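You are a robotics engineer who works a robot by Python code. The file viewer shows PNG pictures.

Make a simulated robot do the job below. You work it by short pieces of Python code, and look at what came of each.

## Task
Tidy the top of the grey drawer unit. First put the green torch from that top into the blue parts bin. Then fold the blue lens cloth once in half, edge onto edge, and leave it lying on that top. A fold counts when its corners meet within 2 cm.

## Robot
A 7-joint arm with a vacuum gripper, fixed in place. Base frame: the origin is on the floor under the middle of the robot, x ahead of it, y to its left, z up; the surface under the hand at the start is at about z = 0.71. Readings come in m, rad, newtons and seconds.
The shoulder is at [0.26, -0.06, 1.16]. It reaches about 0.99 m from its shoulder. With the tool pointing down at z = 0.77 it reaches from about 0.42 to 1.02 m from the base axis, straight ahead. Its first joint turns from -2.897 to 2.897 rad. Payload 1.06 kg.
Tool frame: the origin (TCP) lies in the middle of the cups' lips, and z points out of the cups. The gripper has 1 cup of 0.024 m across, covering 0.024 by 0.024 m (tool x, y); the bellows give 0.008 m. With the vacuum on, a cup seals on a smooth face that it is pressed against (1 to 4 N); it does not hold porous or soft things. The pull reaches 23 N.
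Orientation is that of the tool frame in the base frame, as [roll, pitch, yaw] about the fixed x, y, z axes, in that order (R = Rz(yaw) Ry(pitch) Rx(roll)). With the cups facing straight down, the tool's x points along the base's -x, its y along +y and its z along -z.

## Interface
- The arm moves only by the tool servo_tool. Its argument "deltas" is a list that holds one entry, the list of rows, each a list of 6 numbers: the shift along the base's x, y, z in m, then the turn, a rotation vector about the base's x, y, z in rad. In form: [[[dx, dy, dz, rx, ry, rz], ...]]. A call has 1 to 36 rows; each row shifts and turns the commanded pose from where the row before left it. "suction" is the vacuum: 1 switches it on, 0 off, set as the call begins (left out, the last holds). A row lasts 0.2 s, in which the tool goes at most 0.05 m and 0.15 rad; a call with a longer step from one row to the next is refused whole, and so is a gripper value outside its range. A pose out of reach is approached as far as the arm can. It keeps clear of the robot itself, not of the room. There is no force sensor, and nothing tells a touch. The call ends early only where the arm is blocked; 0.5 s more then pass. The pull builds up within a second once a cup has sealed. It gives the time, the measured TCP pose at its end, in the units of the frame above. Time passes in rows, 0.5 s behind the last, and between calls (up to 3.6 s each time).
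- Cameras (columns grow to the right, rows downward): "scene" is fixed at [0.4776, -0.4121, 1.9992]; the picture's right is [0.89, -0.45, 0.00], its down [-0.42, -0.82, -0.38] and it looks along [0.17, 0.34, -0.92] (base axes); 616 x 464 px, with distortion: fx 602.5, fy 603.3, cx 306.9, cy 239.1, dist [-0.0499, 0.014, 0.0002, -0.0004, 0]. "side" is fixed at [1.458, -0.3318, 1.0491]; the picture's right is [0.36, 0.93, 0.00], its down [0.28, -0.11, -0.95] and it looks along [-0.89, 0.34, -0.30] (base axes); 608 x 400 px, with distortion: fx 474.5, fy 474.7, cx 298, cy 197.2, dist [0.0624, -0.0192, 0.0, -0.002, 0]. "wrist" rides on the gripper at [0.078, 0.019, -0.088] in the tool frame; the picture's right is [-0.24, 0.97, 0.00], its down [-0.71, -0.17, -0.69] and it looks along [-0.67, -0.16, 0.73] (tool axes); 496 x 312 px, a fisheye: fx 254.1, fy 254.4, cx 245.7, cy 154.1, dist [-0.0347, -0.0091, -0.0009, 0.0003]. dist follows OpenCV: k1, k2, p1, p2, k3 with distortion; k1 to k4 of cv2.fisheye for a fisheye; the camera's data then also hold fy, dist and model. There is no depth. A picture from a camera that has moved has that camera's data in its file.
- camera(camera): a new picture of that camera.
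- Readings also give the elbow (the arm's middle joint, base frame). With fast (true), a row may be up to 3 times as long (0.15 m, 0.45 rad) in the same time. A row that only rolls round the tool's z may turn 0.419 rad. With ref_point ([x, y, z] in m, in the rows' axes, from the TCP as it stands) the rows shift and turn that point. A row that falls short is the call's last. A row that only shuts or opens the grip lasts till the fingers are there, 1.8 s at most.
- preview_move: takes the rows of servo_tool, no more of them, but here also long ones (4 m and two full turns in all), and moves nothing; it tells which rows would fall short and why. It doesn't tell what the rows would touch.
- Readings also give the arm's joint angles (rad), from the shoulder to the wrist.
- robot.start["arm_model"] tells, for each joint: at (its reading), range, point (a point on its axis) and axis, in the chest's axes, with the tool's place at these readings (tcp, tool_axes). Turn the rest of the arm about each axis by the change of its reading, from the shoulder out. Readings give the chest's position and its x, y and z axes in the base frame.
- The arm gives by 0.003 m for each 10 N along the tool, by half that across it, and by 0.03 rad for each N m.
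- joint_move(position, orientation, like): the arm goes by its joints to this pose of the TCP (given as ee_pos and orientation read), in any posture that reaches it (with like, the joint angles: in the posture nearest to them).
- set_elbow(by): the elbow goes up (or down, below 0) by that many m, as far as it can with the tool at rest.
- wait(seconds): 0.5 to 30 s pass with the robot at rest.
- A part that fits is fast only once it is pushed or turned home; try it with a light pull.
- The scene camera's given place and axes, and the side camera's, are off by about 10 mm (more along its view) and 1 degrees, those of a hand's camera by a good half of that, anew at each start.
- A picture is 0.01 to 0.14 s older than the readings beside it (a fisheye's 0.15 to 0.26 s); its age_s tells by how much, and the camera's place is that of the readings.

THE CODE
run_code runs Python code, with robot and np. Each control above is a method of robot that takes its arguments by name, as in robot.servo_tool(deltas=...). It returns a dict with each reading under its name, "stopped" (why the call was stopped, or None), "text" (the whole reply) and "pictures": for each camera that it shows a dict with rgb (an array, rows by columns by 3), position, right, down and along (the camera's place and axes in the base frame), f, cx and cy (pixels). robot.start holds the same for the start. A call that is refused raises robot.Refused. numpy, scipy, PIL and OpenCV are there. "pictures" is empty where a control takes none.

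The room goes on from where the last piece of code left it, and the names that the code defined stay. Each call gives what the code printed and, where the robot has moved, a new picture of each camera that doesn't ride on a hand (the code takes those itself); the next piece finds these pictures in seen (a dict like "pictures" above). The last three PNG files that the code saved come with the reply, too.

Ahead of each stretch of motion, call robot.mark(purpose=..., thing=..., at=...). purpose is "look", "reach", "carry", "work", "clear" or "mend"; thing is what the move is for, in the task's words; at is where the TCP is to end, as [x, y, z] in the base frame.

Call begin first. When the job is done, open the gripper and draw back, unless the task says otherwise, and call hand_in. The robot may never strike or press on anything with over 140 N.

Request:
begin()

```text
The code runs in /workdir/runs/start0.
time: 0.0
ee_pos: [0.7048, 0.0802, 1.0521]
orientation: [-3.141, 0.0, 3.14]
joint angles: [-0.436, 0.426, 0.021, 2.07, -0.014, 0.646, 0.466]
elbow: [0.447, 0.0289, 1.5213]
chest position: [0.2618, -0.0003, 1.1594]
chest axes: [[1.0, 0.0, -0.0011], [0.0, 1.0, -0.0001], [0.0011, 0.0001, 1.0]]
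at 0 s; pictures: scene, side
```

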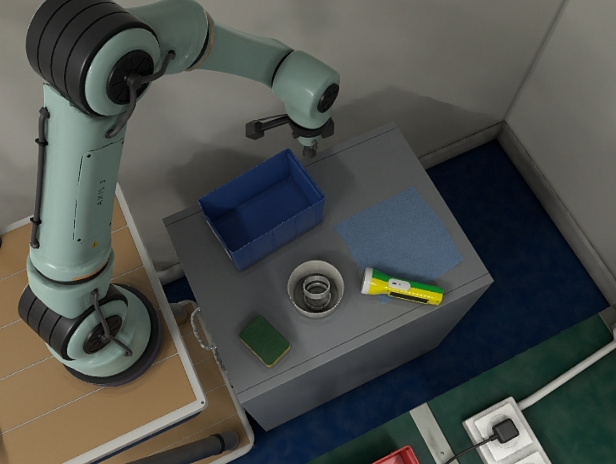

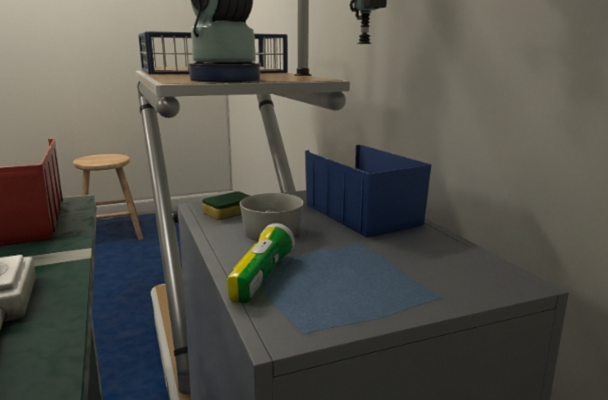

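```python
import cv2, json
from PIL import Image
print(robot.start.keys())
for k,v in robot.start.items():
    if k!='pictures': print(k, v)
for c,p in robot.start['pictures'].items():
    print(c, {k:v for k,v in p.items() if k!='rgb'})
w=robot.camera(camera='wrist')
print(w['text'])
P0=dict(robot.start['pictures']); P0['wrist']=w['pictures']['wrist']
print({k:v for k,v in P0['wrist'].items() if k!='rgb'})
def save(img,name,box=None,s=3):
    im=Image.fromarray(np.asarray(img).astype(np.uint8))
    if box: im=im.crop(box)
    im=im.resize((int(im.width*s),int(im.height*s)),Image.BICUBIC); im.save(name)
save(P0['scene']['rgb'],'a.png',(160,110,510,410),3.5)
save(P0['side']['rgb'],'b.png',(170,120,590,400),3)
save(P0['wrist']['rgb'],'c.png',None,2.5)
```

```text
dict_keys(['stopped', 'text', 'time', 'ee_pos', 'orientation', 'joint angles', 'elbow', 'chest position', 'chest axes', 'pictures', 'arm_model'])
stopped None
text time: 0.0
ee_pos: [0.7048, 0.0802, 1.0521]
orientation: [-3.141, 0.0, 3.14]
joint angles: [-0.436, 0.426, 0.021, 2.07, -0.014, 0.646, 0.466]
elbow: [0.447, 0.0289, 1.5213]
chest position: [0.2618, -0.0003, 1.1594]
chest axes: [[1.0, 0.0, -0.0011], [0.0, 1.0, -0.0001], [0.0011, 0.0001, 1.0]]
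time 0.0
ee_pos [0.7048, 0.0802, 1.0521]
orientation [-3.141, 0.0, 3.14]
joint angles [-0.436, 0.426, 0.021, 2.07, -0.014, 0.646, 0.466]
elbow [0.447, 0.0289, 1.5213]
chest position [0.2618, -0.0003, 1.1594]
chest axes [[1.0, 0.0, -0.0011], [0.0, 1.0, -0.0001], [0.0011, 0.0001, 1.0]]
arm_model {'at': [-0.43581, 0.42551, 0.02042, 2.07014, -0.01396, 0.64595, 0.46565], 'range': [[-2.86234, 2.86234], [-1.46608, 2.05949], [-2.56563, 2.56563], [0.03491, 2.56563], [-2.86234, 2.86234], [-2.00713, 2.00713], [-3.00197, 3.00197]], 'point': [[-0.0011, -0.0601, -0.1494], [-0.0013, -0.0601, 0.0006], [0.045, -0.0385, 0.1136], [0.1853, 0.0278, 0.361], [0.277, 0.0732, 0.2913], [0.4419, 0.0798, 0.0924], [0.442, 0.0798, 0.0224]], 'axis': [[0.0011, 0.0001, -1.0], [-0.4221, 0.9065, -0.0004], [0.3732, 0.1742, 0.9112], [-0.4389, 0.8985, 0.008], [0.5388, 0.2704, -0.7979], [-0.449, 0.8936, -0.0004], [0.0011, 0.0001, -1.0]], 'slides': [False, False, False, False, False, False, False], 'tcp': [0.4421, 0.0798, -0.1056], 'tool_axes': [[-1.0, 0.0, -0.0011], [0.0, 1.0, 0.0001], [0.0011, 0.0001, -1.0]]}
scene {'position': array([ 0.4776, -0.4121,  1.9992]), 'right': array([ 0.8915, -0.4531,  0.    ]), 'down': array([-0.4183, -0.823 , -0.3843]), 'along': array([ 0.1741,  0.3426, -0.9232]), 'f': 602.5, 'cx': 306.9, 'cy': 239.1, 'fy': 603.3, 'dist': array([-0.0499,  0.014 ,  0.0002, -0.0004,  0.    ]), 'model': 'radial', 'age_s': 0.031}
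wrist {'position': array([0.6271, 0.099 , 1.1398]), 'right': array([0.2349, 0.972 , 0.002 ]), 'down': array([ 0.7073, -0.1723,  0.6856]), 'along': array([ 0.6667, -0.1597, -0.728 ]), 'f': 254.1, 'cx': 245.7, 'cy': 154.1, 'fy': 254.4, 'dist': array([-0.0347, -0.0091, -0.0009,  0.0003]), 'model': 'fisheye', 'age_s': 0.182}
side {'position': array([ 1.458 , -0.3318,  1.0491]), 'right': array([0.3607, 0.9327, 0.    ]), 'down': array([ 0.2787, -0.1078, -0.9543]), 'along': array([-0.8901,  0.3442, -0.2988]), 'f': 474.5, 'cx': 298.0, 'cy': 197.2, 'fy': 474.7, 'dist': array([ 0.0624, -0.0192,  0.    , -0.002 ,  0.    ]), 'model': 'radial', 'age_s': 0.033}
taken
{'position': array([0.6271, 0.099 , 1.1398]), 'right': array([0.2349, 0.972 , 0.002 ]), 'down': array([ 0.7073, -0.1723,  0.6856]), 'along': array([ 0.6667, -0.1597, -0.728 ]), 'f': 254.1, 'cx': 245.7, 'cy': 154.1, 'fy': 254.4, 'dist': array([-0.0347, -0.0091, -0.0009,  0.0003]), 'model': 'fisheye', 'age_s': 0.182}
at 0 s; pictures: a.png, b.png, c.png
```

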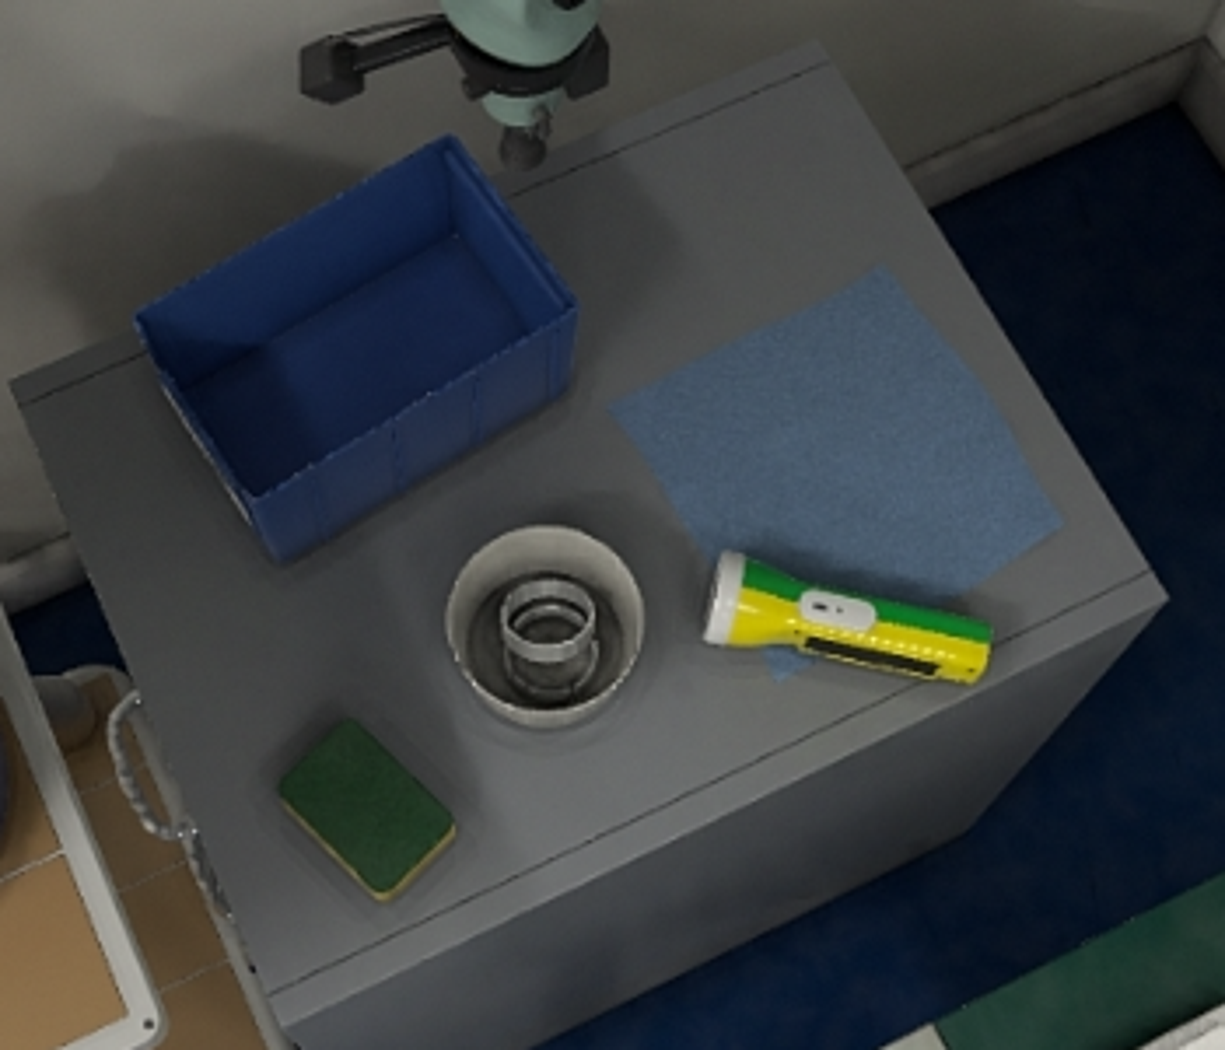

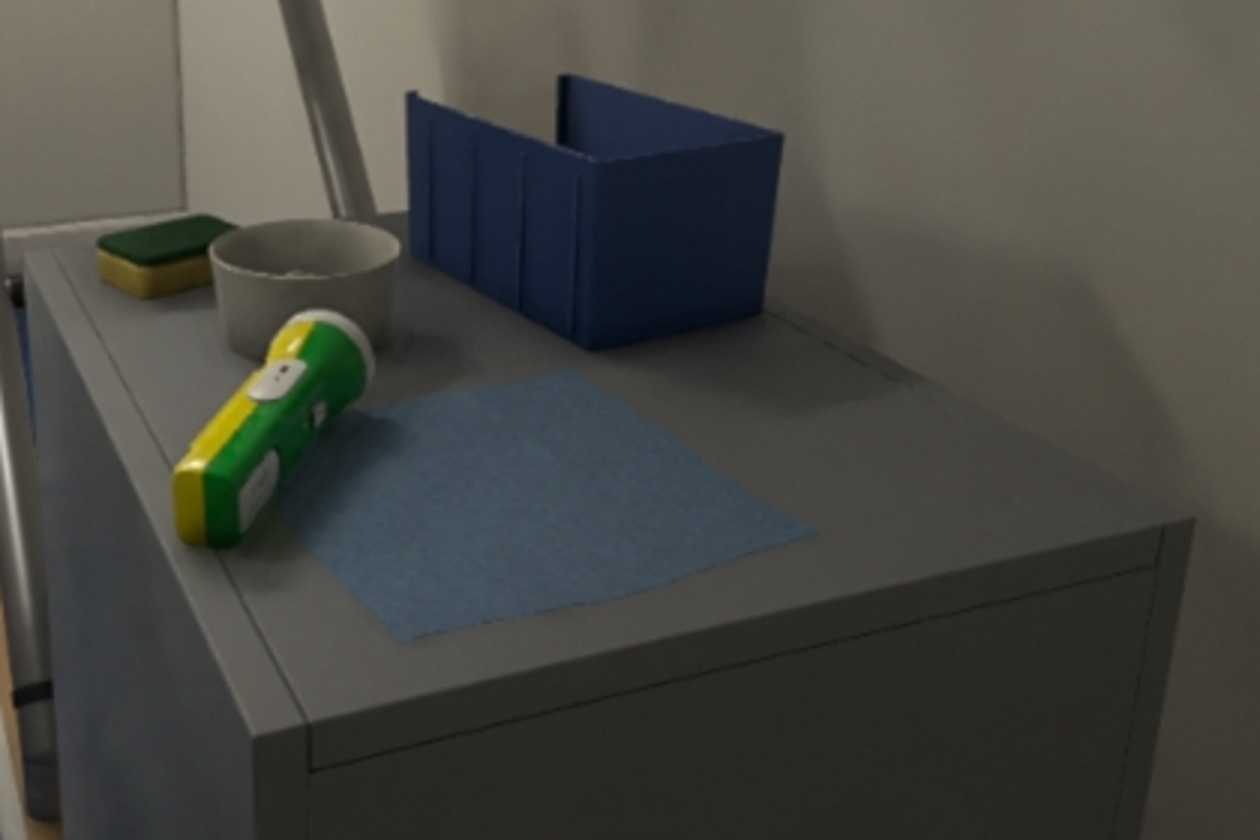

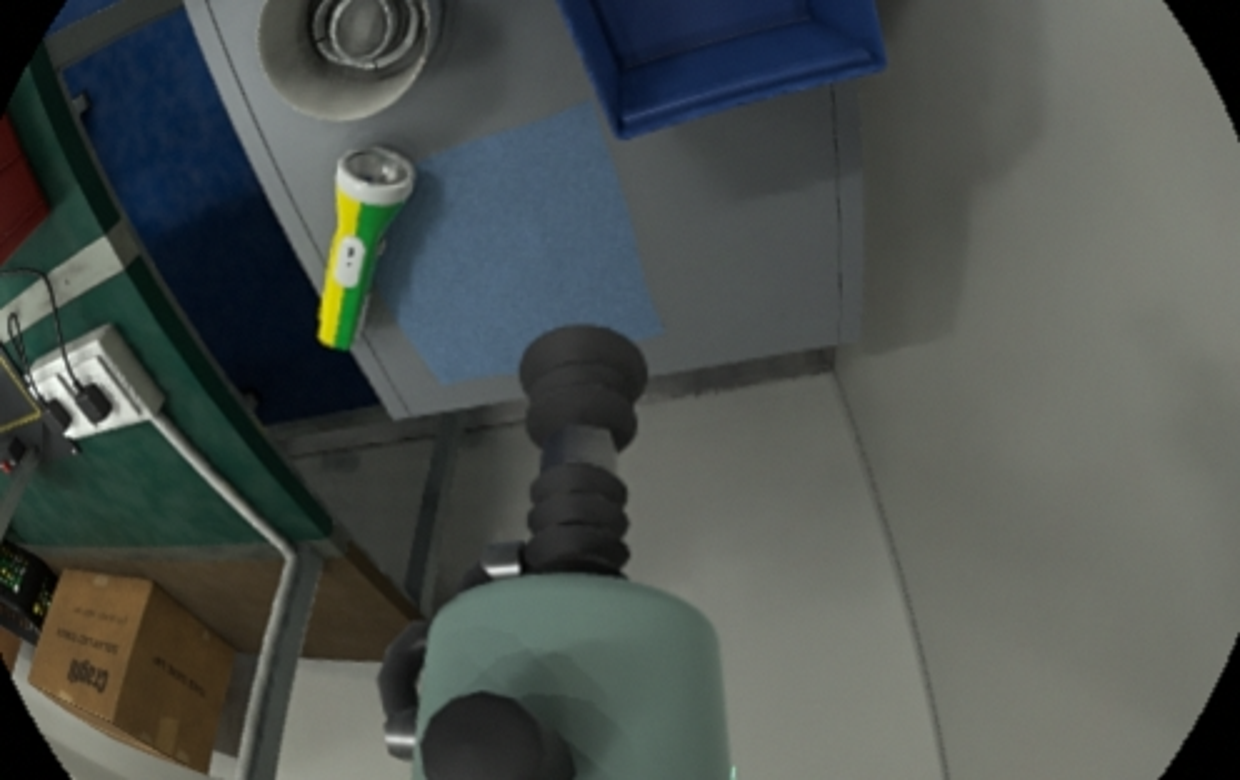

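```python
from scipy.spatial.transform import Rotation as Rot
from scipy.optimize import least_squares
def Kof(p): return np.array([[p['f'],0,p['cx']],[0,p['fy'],p['cy']],[0,0,1.]])
def Rof(p): return np.array([p['right'],p['down'],p['along']])
def ray(p,uv):
    a=np.array(uv,float).reshape(1,1,2)
    if p['model']=='fisheye': n=cv2.fisheye.undistortPoints(a,Kof(p),np.array(p['dist'],float)).ravel()
    else: n=cv2.undistortPoints(a,Kof(p),np.array(p['dist'],float)).ravel()
    d=Rof(p).T@np.array([n[0],n[1],1]); return np.array(p['position']),d/np.linalg.norm(d)
def onz(p,uv,z):
    o,d=ray(p,uv); return o+d*(z-o[2])/d[2]
def proj(p,X):
    X=np.atleast_2d(X).astype(float); c=(X-p['position'])@Rof(p).T
    if p['model']=='fisheye':
        r=np.hypot(c[:,0],c[:,1]); th=np.arctan2(r,c[:,2]); k=p['dist']
        td=th*(1+k[0]*th**2+k[1]*th**4+k[2]*th**6+k[3]*th**8)
        return np.c_[p['f']*td*c[:,0]/np.maximum(r,1e-9)+p['cx'],p['fy']*td*c[:,1]/np.maximum(r,1e-9)+p['cy']]
    return cv2.projectPoints(c,np.zeros(3),np.zeros(3),Kof(p),np.array(p['dist'],float))[0].reshape(-1,2)
def tri(obs):
    A=np.zeros((3,3));b=np.zeros(3)
    rs=[ray(p,uv) for p,uv in obs]
    for o,d in rs:
        M=np.eye(3)-np.outer(d,d);A+=M;b+=M@o
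    X=np.linalg.solve(A,b)
    return X,[float(np.linalg.norm(np.cross(X-o,d))) for o,d in rs]
np.set_printoptions(precision=4,suppress=True)
sa=lambda x,y:(160+(x+.5)/3.5-.5,110+(y+.5)/3.5-.5)
sb=lambda x,y:(170+(x+.5)/3-.5,120+(y+.5)/3-.5)
sc=lambda x,y:((x+.5)/2.5-.5,(y+.5)/2.5-.5)
F={'clothA(-x+y)':(sa(609,408),sb(566,371),sc(590,102)),
'clothB(+x+y)':(sa(881,265),sb(818,533),sc(665,331)),
'clothC(+x-y)':(sa(1064,524),sb(404,641),sc(444,383)),
'clothD':(sa(779,683),None,None),
'top+x-y':(sa(1168,598),sb(253,738),sc(394,420)),
'top+x+y':(sa(818,41),sb(1195,519),sc(861,342)),
'top-x-y':(sa(284,1029),sb(22,253),None),
'top-x+y':(sa(9,383),None,None),
'bin top +x-y':(sa(577,304),sb(598,162),sc(622,138)),
'bin top +x+y':(sa(451,135),sb(783,134),sc(886,68)),
'bin top -x-y':(sa(252,500),sb(410,93),None),
'bin top -x+y':(sa(137,318),sb(562,75),None),
'bin bot +x-y':(sa(569,392),sb(592,350),None),
'switch':(sa(838,609),sb(277,378),sc(350,261)),
}
cams=['scene','side','wrist']
for k,v in F.items():
    obs=[(P0[c],uv) for c,uv in zip(cams,v) if uv]
    print(k, tri(obs) if len(obs)>1 else '', [onz(p,uv,0.71)[:2] for p,uv in obs])
save(P0['scene']['rgb'],'a.png',(350,255,455,320),11)
save(P0['side']['rgb'],'b.png',(215,212,310,312),10)
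save(P0['wrist']['rgb'],'c.png',(110,50,190,150),10)
```

```text
clothA(-x+y) (array([0.7694, 0.0542, 0.7207]), [0.019926846846168786, 0.004820276981639893, 0.017125237876442104]) [array([0.7913, 0.067 ]), array([0.7501, 0.06  ]), array([0.7549, 0.0512])]
clothB(+x+y) (array([0.9848, 0.0659, 0.7184]), [0.019767889281776366, 0.0034367348311471453, 0.01915054769327817]) [array([1.0089, 0.0772]), array([0.9666, 0.0786]), array([0.9676, 0.062 ])]
clothC(+x-y) (array([ 0.9954, -0.1474,  0.7185]), [0.018214401624489184, 0.003778440156784315, 0.019509625475393377]) [array([ 1.0185, -0.1414]), array([ 0.9796, -0.1383]), array([ 0.9785, -0.1522])]
clothD  [array([ 0.7983, -0.1501])]
top+x-y (array([ 1.0293, -0.2208,  0.718 ]), [0.017152604435781676, 0.003939672015169839, 0.018745825849643596]) [array([ 1.0513, -0.2154]), array([ 1.0172, -0.2139]), array([ 1.0135, -0.2272])]
top+x+y (array([1.036 , 0.241 , 0.7184]), [0.02061388194256589, 0.006001516619174348, 0.017325275910027405]) [array([1.0619, 0.2546]), array([1.0176, 0.2562]), array([1.0203, 0.2386])]
top-x-y (array([ 0.4292, -0.2124,  0.7214]), [0.007835646779035216, 0.007835646779035157]) [array([ 0.4292, -0.2026]), array([ 0.3968, -0.2166])]
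top-x+y  [array([0.4399, 0.2663])]
bin top +x-y (array([0.7551, 0.0782, 0.8424]), [0.019848942508969694, 0.005245152759001058, 0.016258703905897377]) [array([0.8081, 0.1454]), array([0.3121, 0.3275]), array([0.7873, 0.0662])]
bin top +x+y (array([0.7383, 0.2187, 0.8433]), [0.02067366115852808, 0.00559852440647445, 0.01640451156521414]) [array([0.7904, 0.304 ]), array([0.2808, 0.5583]), array([0.7636, 0.266 ])]
bin top -x-y (array([0.5411, 0.0505, 0.8453]), [0.008823813874587137, 0.008823813874587087]) [array([0.5515, 0.115 ]), array([-0.0468,  0.2812])]
bin top -x+y (array([0.5248, 0.1844, 0.8482]), [0.013362366007225563, 0.01336236600722543]) [array([0.536, 0.272]), array([-0.0787,  0.4961])]
bin bot +x-y (array([0.7656, 0.0751, 0.7301]), [0.006504528832076021, 0.0065045288320759245]) [array([0.7728, 0.0895]), array([0.7259, 0.0913])]
switch (array([ 0.8215, -0.1426,  0.7656]), [0.018613557142197076, 0.0012077569770934337, 0.018073975177838344]) [array([ 0.8566, -0.1245]), array([ 0.6969, -0.107 ]), array([ 0.8279, -0.1778])]
at 0 s; pictures: a.png, b.png, c.png
```

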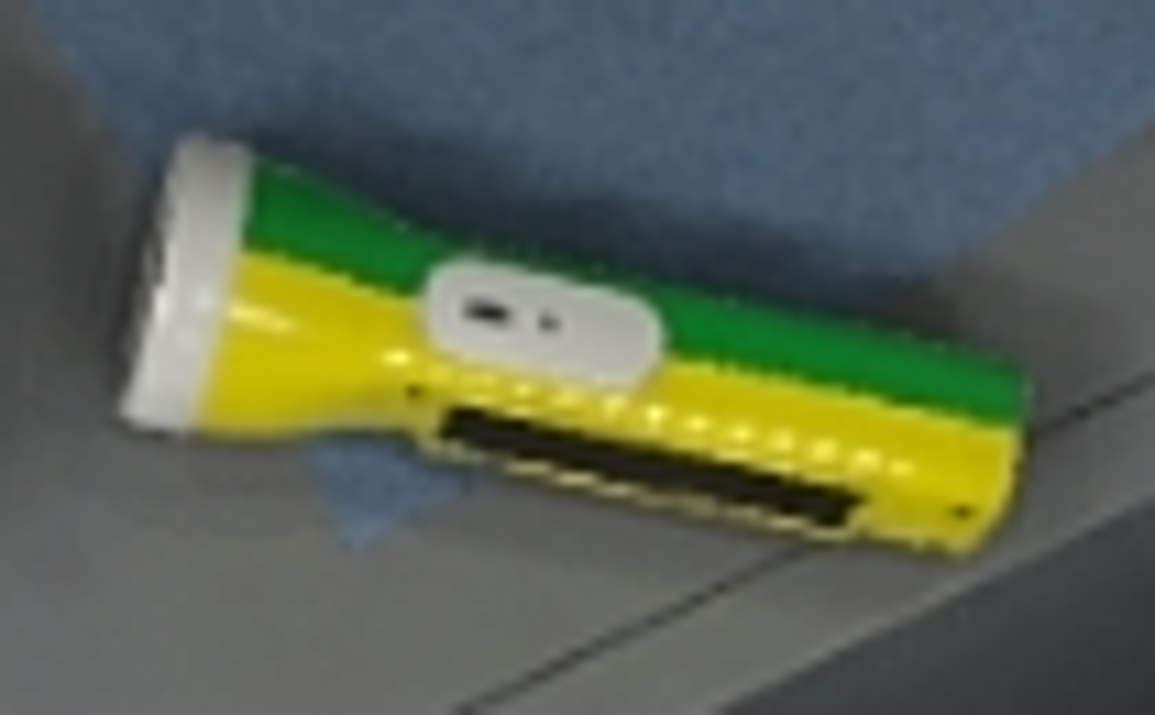

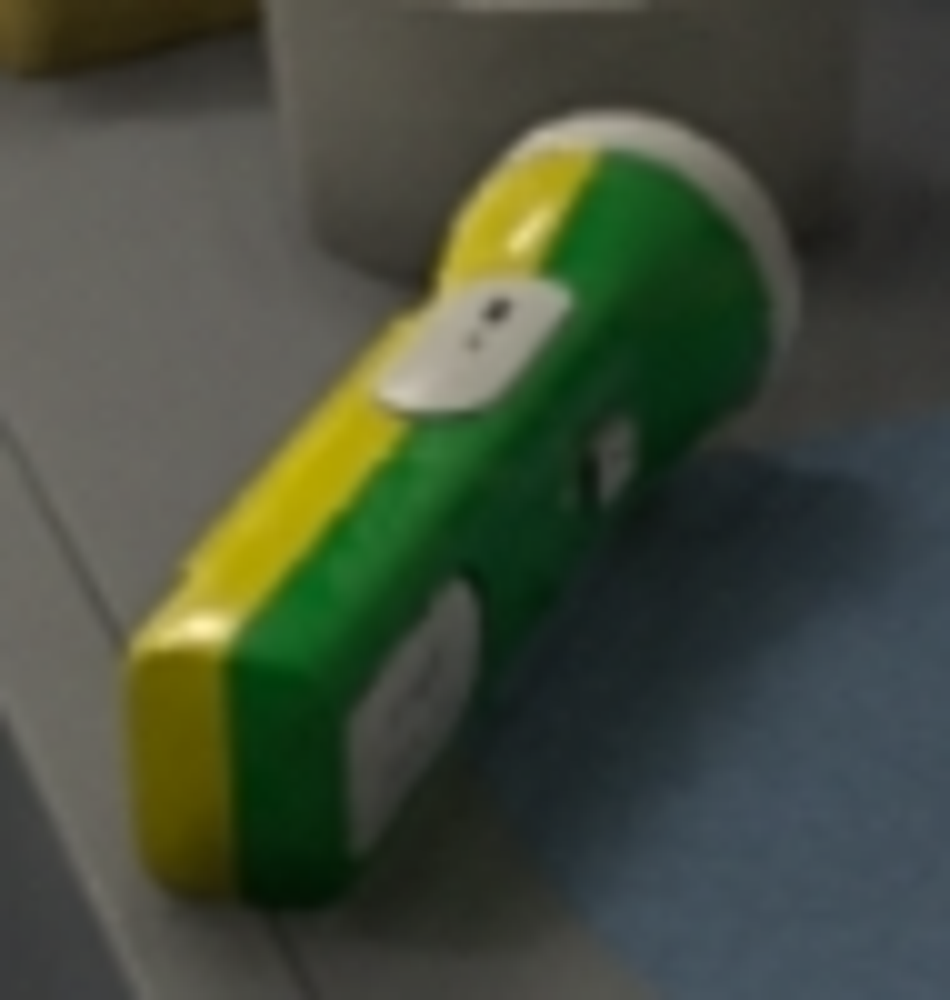

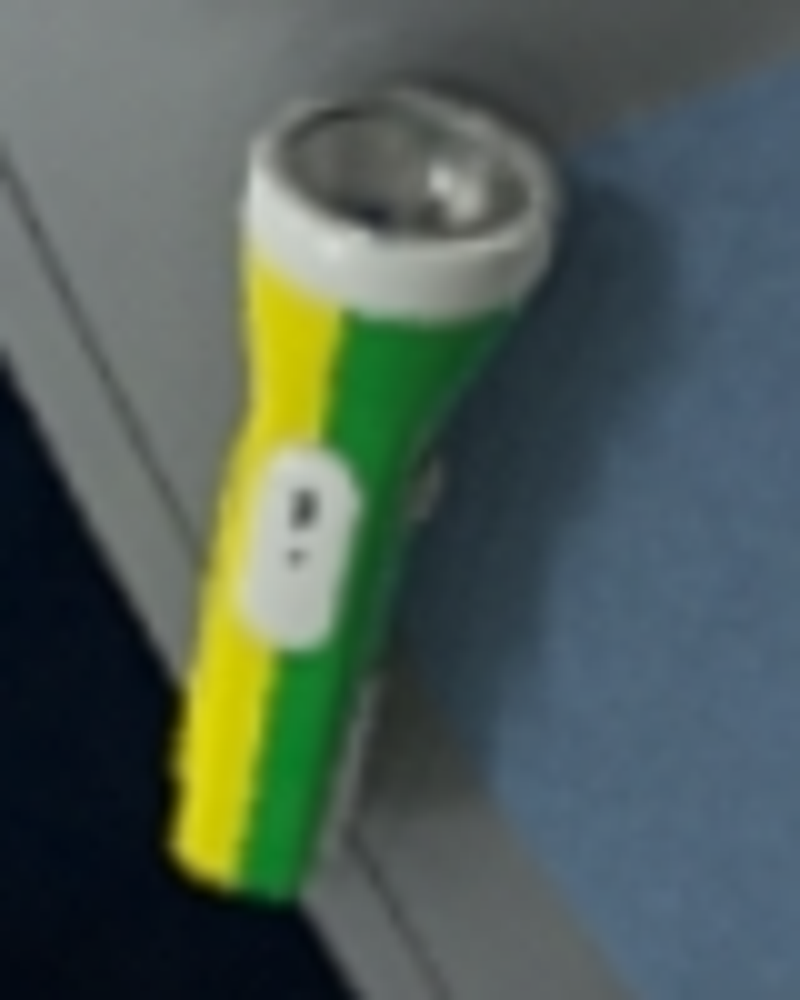

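```python
tcp=np.array(robot.start['ee_pos'])
def circ(c,r,n=40,R=np.eye(3)):
    a=np.linspace(0,2*np.pi,n); return c+ (np.c_[r*np.cos(a),r*np.sin(a),0*a])@R.T
def overlay(p,name,box,s,curves=(),pts=(),gain=1):
    im=Image.fromarray(np.clip(np.asarray(p['rgb']).astype(float)*gain,0,255).astype(np.uint8)).crop(box)
    im=np.array(im.resize((int(im.width*s),int(im.height*s)),Image.BICUBIC))
    f=lambda X:((proj(p,X)-np.array(box[:2])+.5)*s-.5)
    for c in curves: cv2.polylines(im,[np.round(f(c)).astype(np.int32)],False,(255,0,0),1,cv2.LINE_AA)
    for q in pts:
        u=f(q)[0]; cv2.drawMarker(im,(int(round(u[0])),int(round(u[1]))),(255,0,255),cv2.MARKER_CROSS,12,1)
    Image.fromarray(im).save(name)
overlay(P0['scene'],'a.png',(235,90,355,175),10,[circ(tcp,.012)],[tcp],1.6)
overlay(P0['side'],'b.png',(330,0,410,60),12,[circ(tcp,.012)],[tcp],1.6)
overlay(P0['wrist'],'c.png',(180,110,300,250),7,[circ(tcp,.012)],[tcp],1.6)
```

```text
at 0 s; pictures: a.png, b.png, c.png
```

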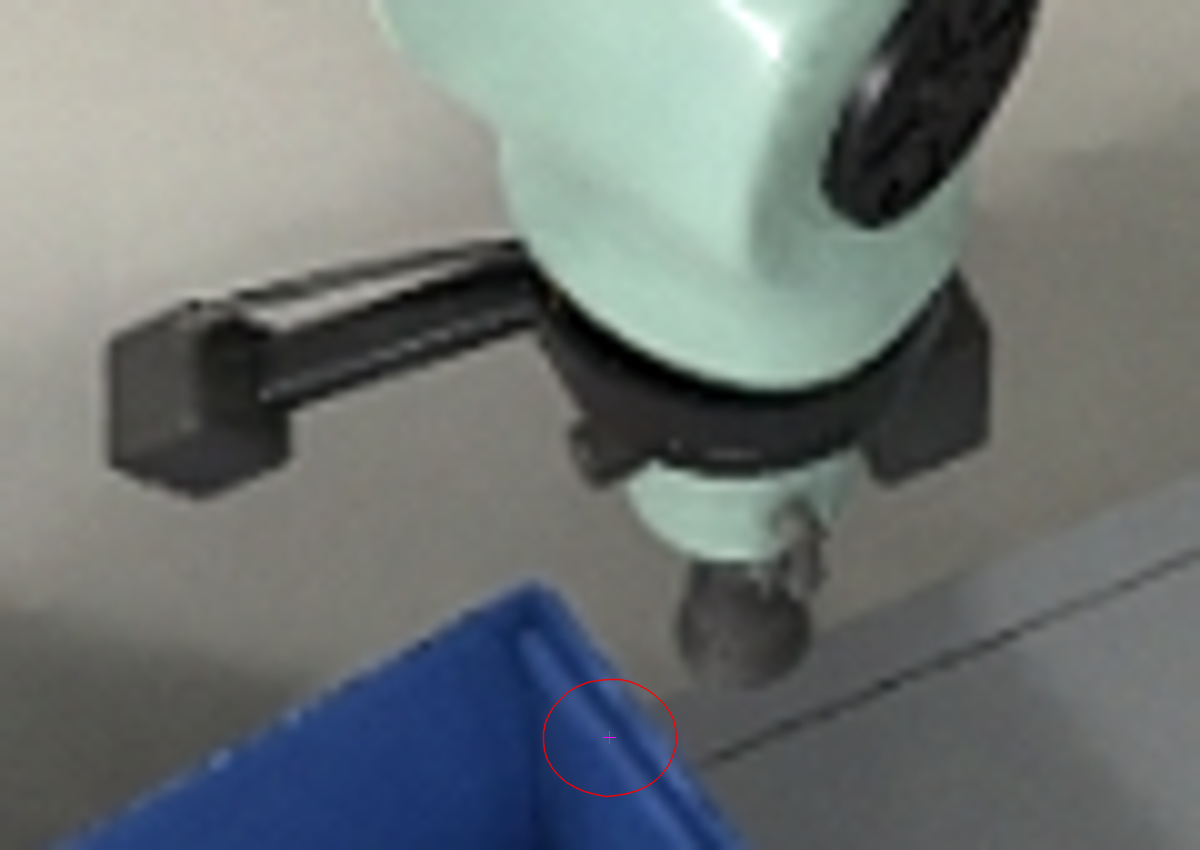

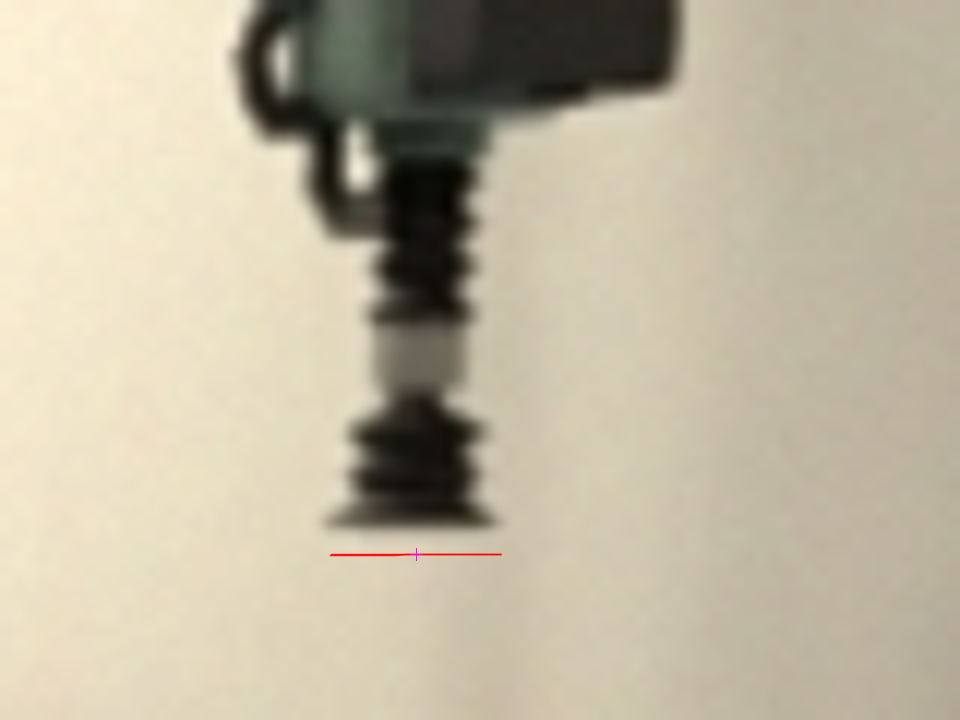

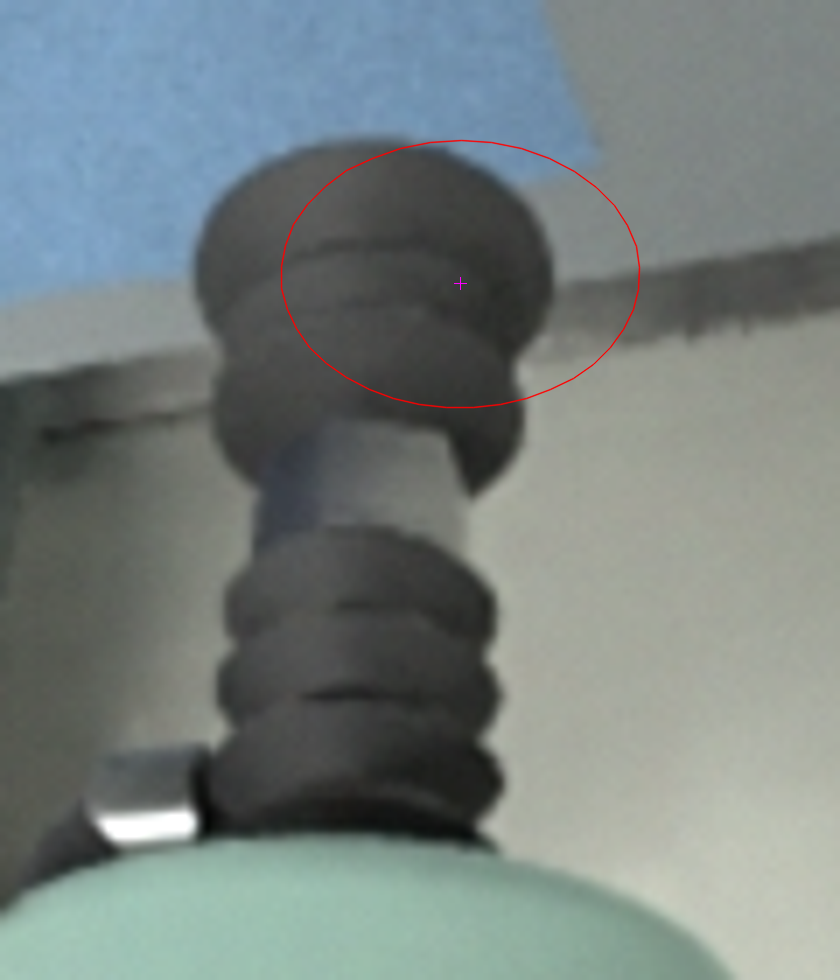

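```python
def pose_of(r): return np.array(r['ee_pos'],float),Rot.from_euler('xyz',r['orientation']).as_matrix()
def corr(p,x,Rt=None):
    # x: dpos(3), rotvec(3) in camera axes
    q=dict(p); R=Rof(p); q['position']=np.array(p['position'])+R.T@x[:3]
    R2=(R.T@Rot.from_rotvec(x[3:6]).as_matrix()).T
    q['right'],q['down'],q['along']=R2; return q
def cz(box,s): return lambda x,y:(box[0]+(x+.5)/s-.5,box[1]+(y+.5)/s-.5)
OBS=[] # (cam, pic, name, uv, sigma)
for k,v in F.items():
    if k=='switch': continue
    for c,uv in zip(cams,v):
        if uv: OBS.append((c,P0[c],k,uv,0.7 if 'bin' not in k else 1.0))
ta=cz((350,255),11);tb=cz((215,212),10);tc=cz((110,50),10)
TF={'sw big':(ta(487,312),tb(497,310),tc(303,509)),'sw small':(ta(549,323),tb(475,343),tc(294,557)),
 'seam head':(ta(243,251),tb(601,152),tc(343,315)),'seam sw tail':(ta(664,357),tb(411,417),tc(276,651)),
 'seam tail':(ta(1020,428),tb(228,652),tc(241,885))}
for k,v in TF.items():
    for c,uv in zip(cams,v): OBS.append((c,P0[c],k,uv,0.5 if 'sw ' in k else 1.0))
KNOWN=[('scene',P0['scene'],tcp,cz((235,90),10)(744,630),.4),('side',P0['side'],tcp,cz((330,0),12)(413,523),.4),
       ('wrist',P0['wrist'],tcp,cz((180,110),7)(374,280),.5)]
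LINES=[('wrist',P0['wrist'],tcp,np.array([0,0,1.]),cz((180,110),7)(359,690),.7)]
flat=lambda k:k.startswith('cloth') or k.startswith('top')
def BA(verbose=True):
    names=sorted(set(o[2] for o in OBS)); X0=[]
    for n in names:
        ob=[(o[1],o[3]) for o in OBS if o[2]==n]
        X0.append(tri(ob)[0] if len(ob)>1 else onz(*ob[0],.715))
    ci={'scene':0,'side':6,'wrist':12}
    def res(x):
        r=[];X=dict(zip(names,x[19:].reshape(-1,3)));z=x[18];cache={}
        def C(c,p):
            if id(p) not in cache: cache[id(p)]=corr(p,x[ci[c]:ci[c]+6])
            return cache[id(p)]
        for c,p,n,uv,s in OBS: r+=list((proj(C(c,p),X[n])[0]-uv)/s)
        for c,p,Y,uv,s in KNOWN: r+=list((proj(C(c,p),Y)[0]-uv)/s)
        for c,p,Y,dr,uv,s in LINES:
            o,d=ray(C(c,p),uv);n=np.cross(d,dr);n/=np.linalg.norm(n);r.append((Y-o)@n/np.linalg.norm(Y-o)*p['f']/s)
        for n in names:
            if flat(n): r.append((X[n][2]-z-(.001 if n.startswith('cloth') else 0))/.0007)
        r.append((z-.71)/.006)
        r.append((X['top+x+y']-X['top+x-y'])@(X['top-x-y']-X['top+x-y'])/.6/.001)
        r+=list((X['top+x+y']-X['top+x-y']-X['top-x+y']+X['top-x-y'])[:2]/.002)
        bz=[X[n][2] for n in names if n.startswith('bin top')]; r+=list((np.array(bz)-np.mean(bz))/.002)
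        for c,f in (('scene',1),('side',1),('wrist',.6)):
            r+=list(x[ci[c]:ci[c]+6]/(f*np.array([.007,.007,.012,.012,.012,.012])))
        return np.array(r)
    s=least_squares(res,np.r_[np.zeros(18),.715,np.ravel(X0)],loss='soft_l1',f_scale=2,x_scale=.01)
    global CX,PT,ZT,COV
    x=s.x;CX={c:x[i:i+6] for c,i in ci.items()};PT=dict(zip(names,x[19:].reshape(-1,3)));ZT=x[18]
    COV=np.linalg.inv(s.jac.T@s.jac);sd=np.sqrt(np.diag(COV))
    if verbose:
        print('cost',s.cost,len(s.fun),'z',ZT,sd[18]);print(CX)
        for i,n in enumerate(names): print(n,PT[n],sd[19+3*i:22+3*i])
        print([(OBS[i][0],OBS[i][2],np.round(s.fun[2*i:2*i+2],1)) for i in range(len(OBS)) if np.abs(s.fun[2*i:2*i+2]).max()>2])
BA()
def C(c,p): return corr(p,CX[c])
```

```text
cost 11.83702593461835 133 z 0.7097017572052514 0.0028207305185447835
{'scene': array([-0.0066,  0.009 ,  0.0045, -0.0086, -0.0144, -0.0122]), 'side': array([-0.0076,  0.0051,  0.0063,  0.0031,  0.01  ,  0.0022]), 'wrist': array([ 0.0045,  0.0002, -0.0003,  0.0004,  0.0099, -0.0043])}
bin bot +x-y [0.7383 0.083  0.7129] [0.0027 0.0023 0.0035]
bin top +x+y [0.7242 0.2246 0.8345] [0.0018 0.0021 0.0024]
bin top +x-y [0.7421 0.0823 0.8344] [0.0017 0.0013 0.0023]
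bin top -x+y [0.4966 0.1919 0.8345] [0.003  0.0029 0.0026]
bin top -x-y [0.514  0.0549 0.8338] [0.0028 0.0023 0.0025]
clothA(-x+y) [0.7561 0.0583 0.7107] [0.002  0.0015 0.0029]
clothB(+x+y) [0.9704 0.0722 0.7106] [0.0029 0.002  0.0029]
clothC(+x-y) [ 0.9827 -0.1422  0.7108] [0.0034 0.0026 0.0029]
clothD [ 0.767  -0.1552  0.7107] [0.0028 0.0027 0.0029]
seam head [ 0.7633 -0.1037  0.7674] [0.0024 0.0021 0.0028]
seam sw tail [ 0.8293 -0.1563  0.7564] [0.0025 0.0022 0.0026]
seam tail [ 0.8847 -0.1985  0.7518] [0.0032 0.0027 0.0029]
sw big [ 0.8013 -0.1339  0.759 ] [0.0023 0.0021 0.0025]
sw small [ 0.811  -0.1408  0.7584] [0.0023 0.0021 0.0025]
top+x+y [1.0208 0.2489 0.7096] [0.0031 0.0027 0.0029]
top+x-y [ 1.0176 -0.2162  0.7098] [0.0037 0.003  0.0029]
top-x+y [0.4052 0.2529 0.7097] [0.0033 0.0034 0.0029]
top-x-y [ 0.4022 -0.2121  0.7097] [0.0037 0.0033 0.0029]
[]
at 0 s; pictures: none, as the robot has not moved
```

```python
from scipy.interpolate import CubicSpline, PchipInterpolator
R0=np.diag([-1.,1,-1])
def Rz(d): return Rot.from_euler('z',d,degrees=True).as_matrix()
LAST=robot.start
CMD=list(pose_of(robot.start))
def plan(pts,R1=None,v=0.035,w=0.11,n=None,ease=True):
    p0,Ra=CMD; R1=Ra if R1 is None else R1
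    P=np.array([p0]+[np.array(q,float) for q in pts])
    s=np.r_[0,np.cumsum(np.maximum(np.linalg.norm(np.diff(P,axis=0),axis=1),1e-6))]
    f=PchipInterpolator(s,P,axis=0)
    ss=np.linspace(0,s[-1],400);Q=f(ss);L=np.r_[0,np.cumsum(np.linalg.norm(np.diff(Q,axis=0),axis=1))]
    rv=Rot.from_matrix(R1@Ra.T).as_rotvec()
    k=1.3 if ease else 1
    if n is None: n=int(max(1,np.ceil(k*L[-1]/v),np.ceil(k*np.linalg.norm(rv)/w)))
    t=np.linspace(0,1,n+1); u=0.4*t+0.6*(3*t**2-2*t**3) if ease else t
    Pp=f(np.interp(u*L[-1],L,ss)) if L[-1]>1e-5 else np.array([p0]*(n+1))
    return np.c_[np.diff(Pp,axis=0),np.outer(np.diff(u),rv)]
def run(rows,suction=None,quiet=False):
    global LAST
    rows=np.array(rows,float)
    kw={} if suction is None else {'suction':suction}
    r=robot.servo_tool(deltas=[rows.tolist()],**kw); LAST=r
    for d in rows:
        CMD[0]=CMD[0]+d[:3]; CMD[1]=Rot.from_rotvec(d[3:]).as_matrix()@CMD[1]
    p,R=pose_of(r)
    if not quiet: print('n',len(rows),'t',r['time'],'pos',p,'err',p-CMD[0],'rerr',Rot.from_matrix(R@CMD[1].T).as_rotvec(),'stopped',r['stopped'],'q',r['joint angles'])
    if r['stopped']: print(r['text']); CMD[0],CMD[1]=p,R
    return r
def snap(c): return robot.camera(camera=c)['pictures'][c]
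u=PT['seam tail']-PT['sw big'];u[2]=0;u/=np.linalg.norm(u);print(u,np.degrees(np.arctan2(u[1],u[0])))
tilt=Rot.from_rotvec(np.cross([0,0,1],u)*np.radians(3.5)).as_matrix()
Rg=tilt@Rz(-24)@R0
G=PT['seam sw tail']+u*0.015;G[2]-=.001
pre=G-Rg[:,2]*0.055
print(G,pre,Rg)
rows=plan([[0.80,-0.105,0.92],pre],Rg)
print(robot.preview_move(deltas=[rows.tolist()])['text'])
robot.mark(purpose='reach',thing='green torch',at=G.tolist())
r=run(rows,suction=0)
print(r['pictures'].keys())
P1={c:snap(c) for c in cams};T1=pose_of(r)
overlay(C('wrist',P1['wrist']),'c.png',(100,0,400,260),4,[circ(G,.012,R=Rg)],[PT[k] for k in TF])
overlay(C('side',P1['side']),'b.png',(200,170,330,320),7,[circ(T1[0],.012,R=T1[1]),circ(G,.012,R=Rg)],[PT[k] for k in TF])
overlay(C('scene',P1['scene']),'a.png',(330,210,480,330),7,[circ(T1[0],.012,R=T1[1]),circ(G,.012,R=Rg)],[PT[k] for k in TF])
```

```text
[ 0.7908 -0.6121  0.    ] -37.73866718857772
[ 0.8412 -0.1654  0.7554] [ 0.8438 -0.1675  0.8103] [[-0.9121  0.4071 -0.0483]
 [ 0.4056  0.9133  0.0374]
 [ 0.0593  0.0145 -0.9981]]
every row is in reach
n 15 t 4.0 pos [ 0.8437 -0.1678  0.8112] err [-0.0001 -0.0003  0.0009] rerr [-0.0013 -0.0031  0.0019] stopped None q [0.08, 1.103, 0.003, 1.524, 0.054, 0.564, 0.291]
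dict_keys([])
at 4 s; pictures: scene, side, c.png, b.png, a.png
```

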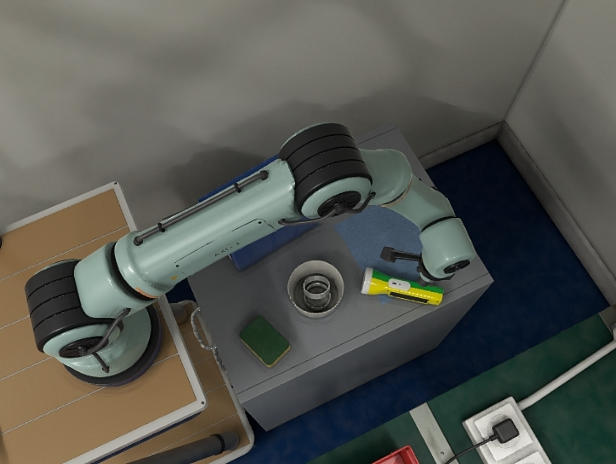

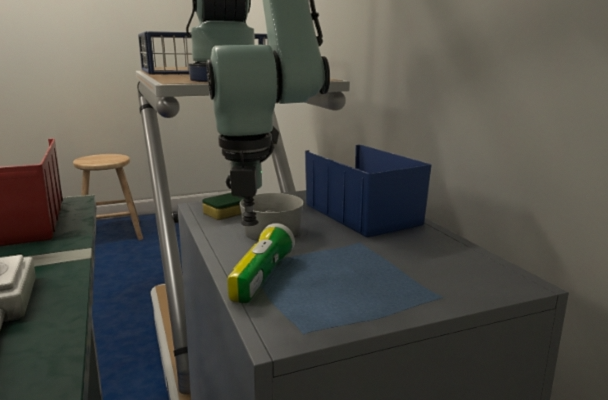

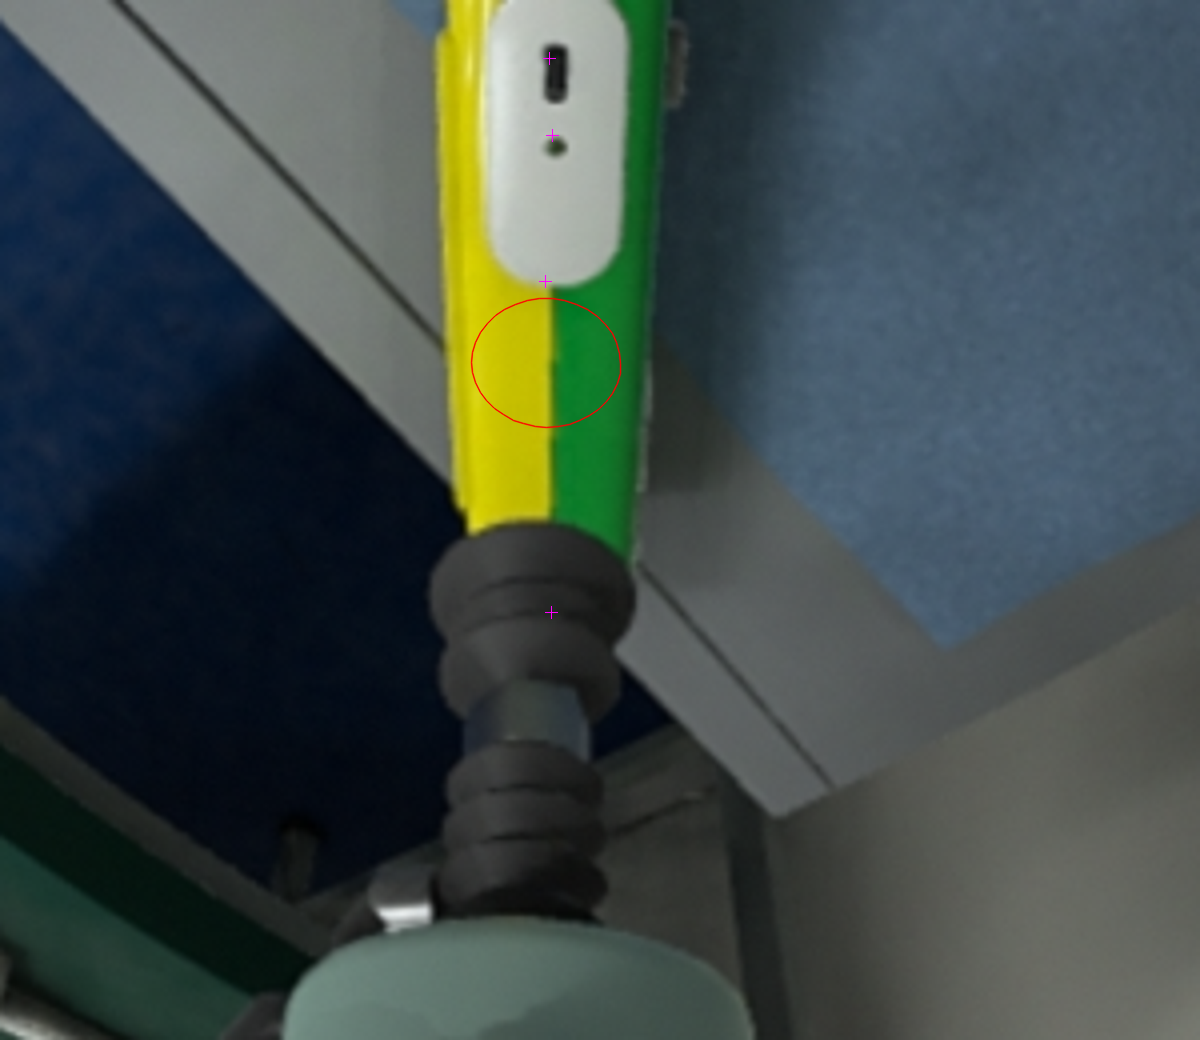

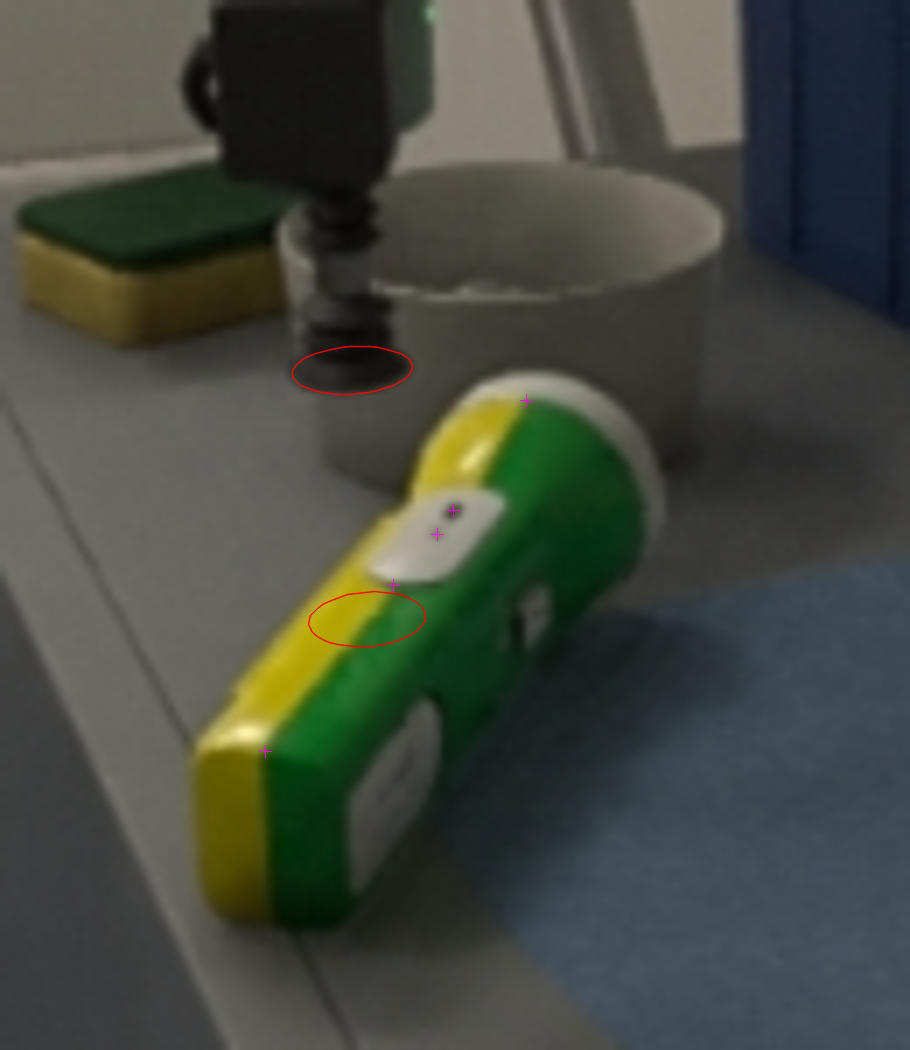

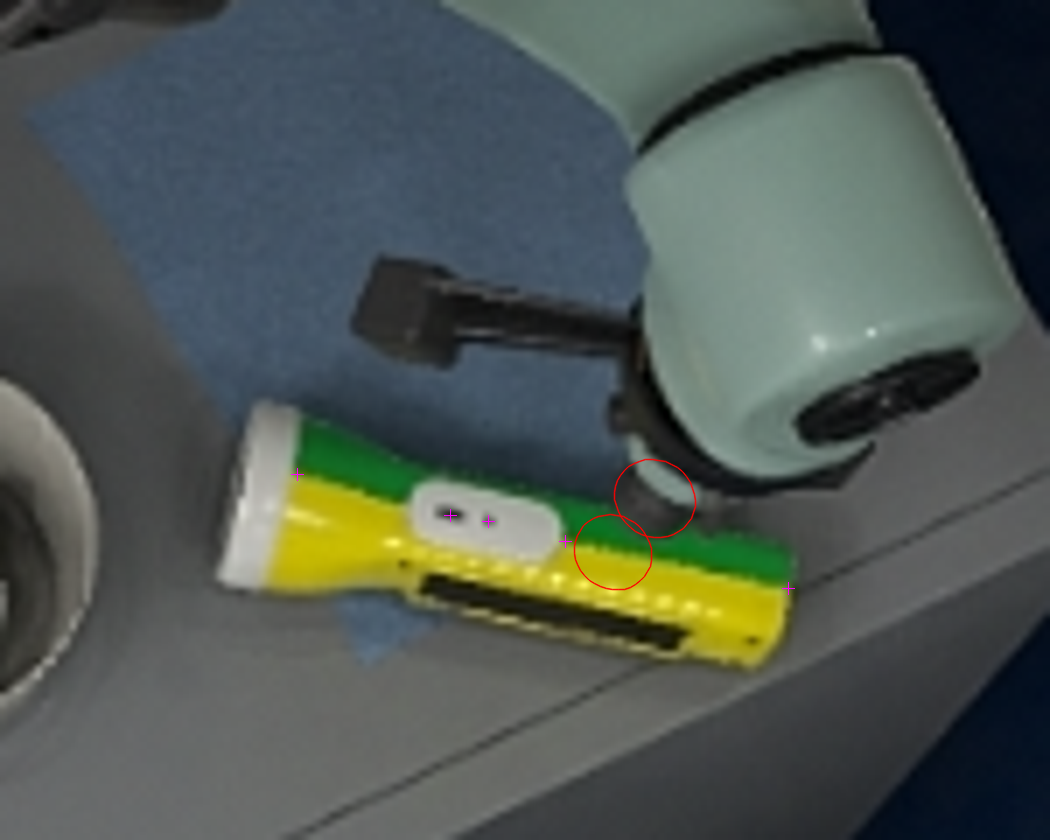

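```python
w1=cz((100,0),4)
for k,uv in {'sw big':(556,73),'sw small':(555,146),'seam sw tail':(553,288),'clothC(+x-y)':(946,651),'top+x-y':(778,818)}.items():
    OBS.append(('wrist',P1['wrist'],k,w1(*uv),.6))
KNOWN.append(('side',P1['side'],T1[0],cz((200,170),7)(349,369),.6))
BA()
save(P1['wrist']['rgb'],'c.png',None,2.5)
```

```text
cost 14.509314183308184 145 z 0.7099312451009877 0.0010310839716747462
{'scene': array([-0.0066,  0.0093,  0.0027, -0.0085, -0.0139, -0.0161]), 'side': array([-0.0048,  0.0049,  0.0046,  0.0026,  0.0066,  0.0014]), 'wrist': array([ 0.0043, -0.0001, -0.0014, -0.002 ,  0.0123, -0.0075])}
bin bot +x-y [0.7389 0.0828 0.7128] [0.0024 0.0021 0.0024]
bin top +x+y [0.7238 0.2249 0.8343] [0.0016 0.0015 0.0017]
bin top +x-y [0.7423 0.0823 0.8342] [0.0014 0.0012 0.0016]
bin top -x+y [0.4963 0.191  0.8343] [0.0026 0.0024 0.002 ]
bin top -x-y [0.5142 0.0539 0.8337] [0.0023 0.002  0.0019]
clothA(-x+y) [0.7567 0.0581 0.7108] [0.0014 0.0011 0.0012]
clothB(+x+y) [0.9713 0.0727 0.7107] [0.0015 0.0014 0.0011]
clothC(+x-y) [ 0.9851 -0.1427  0.7113] [0.0011 0.0009 0.0011]
clothD [ 0.7685 -0.1558  0.7109] [0.0018 0.0017 0.0012]
seam head [ 0.7644 -0.1041  0.7674] [0.0015 0.0012 0.0017]
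seam sw tail [ 0.8307 -0.1561  0.7564] [0.0006 0.0005 0.001 ]
seam tail [ 0.8865 -0.1985  0.7521] [0.0016 0.0012 0.0016]
sw big [ 0.8031 -0.1343  0.7592] [0.0007 0.0005 0.0011]
sw small [ 0.8122 -0.1413  0.7585] [0.0006 0.0005 0.0011]
top+x+y [1.0211 0.2498 0.7098] [0.0016 0.0018 0.0012]
top+x-y [ 1.0197 -0.2155  0.7101] [0.0011 0.0009 0.0011]
top-x+y [0.4048 0.2513 0.7099] [0.0025 0.0021 0.0012]
top-x-y [ 0.4035 -0.2139  0.7099] [0.0018 0.0016 0.0012]
[]
at 4 s; pictures: c.png
```

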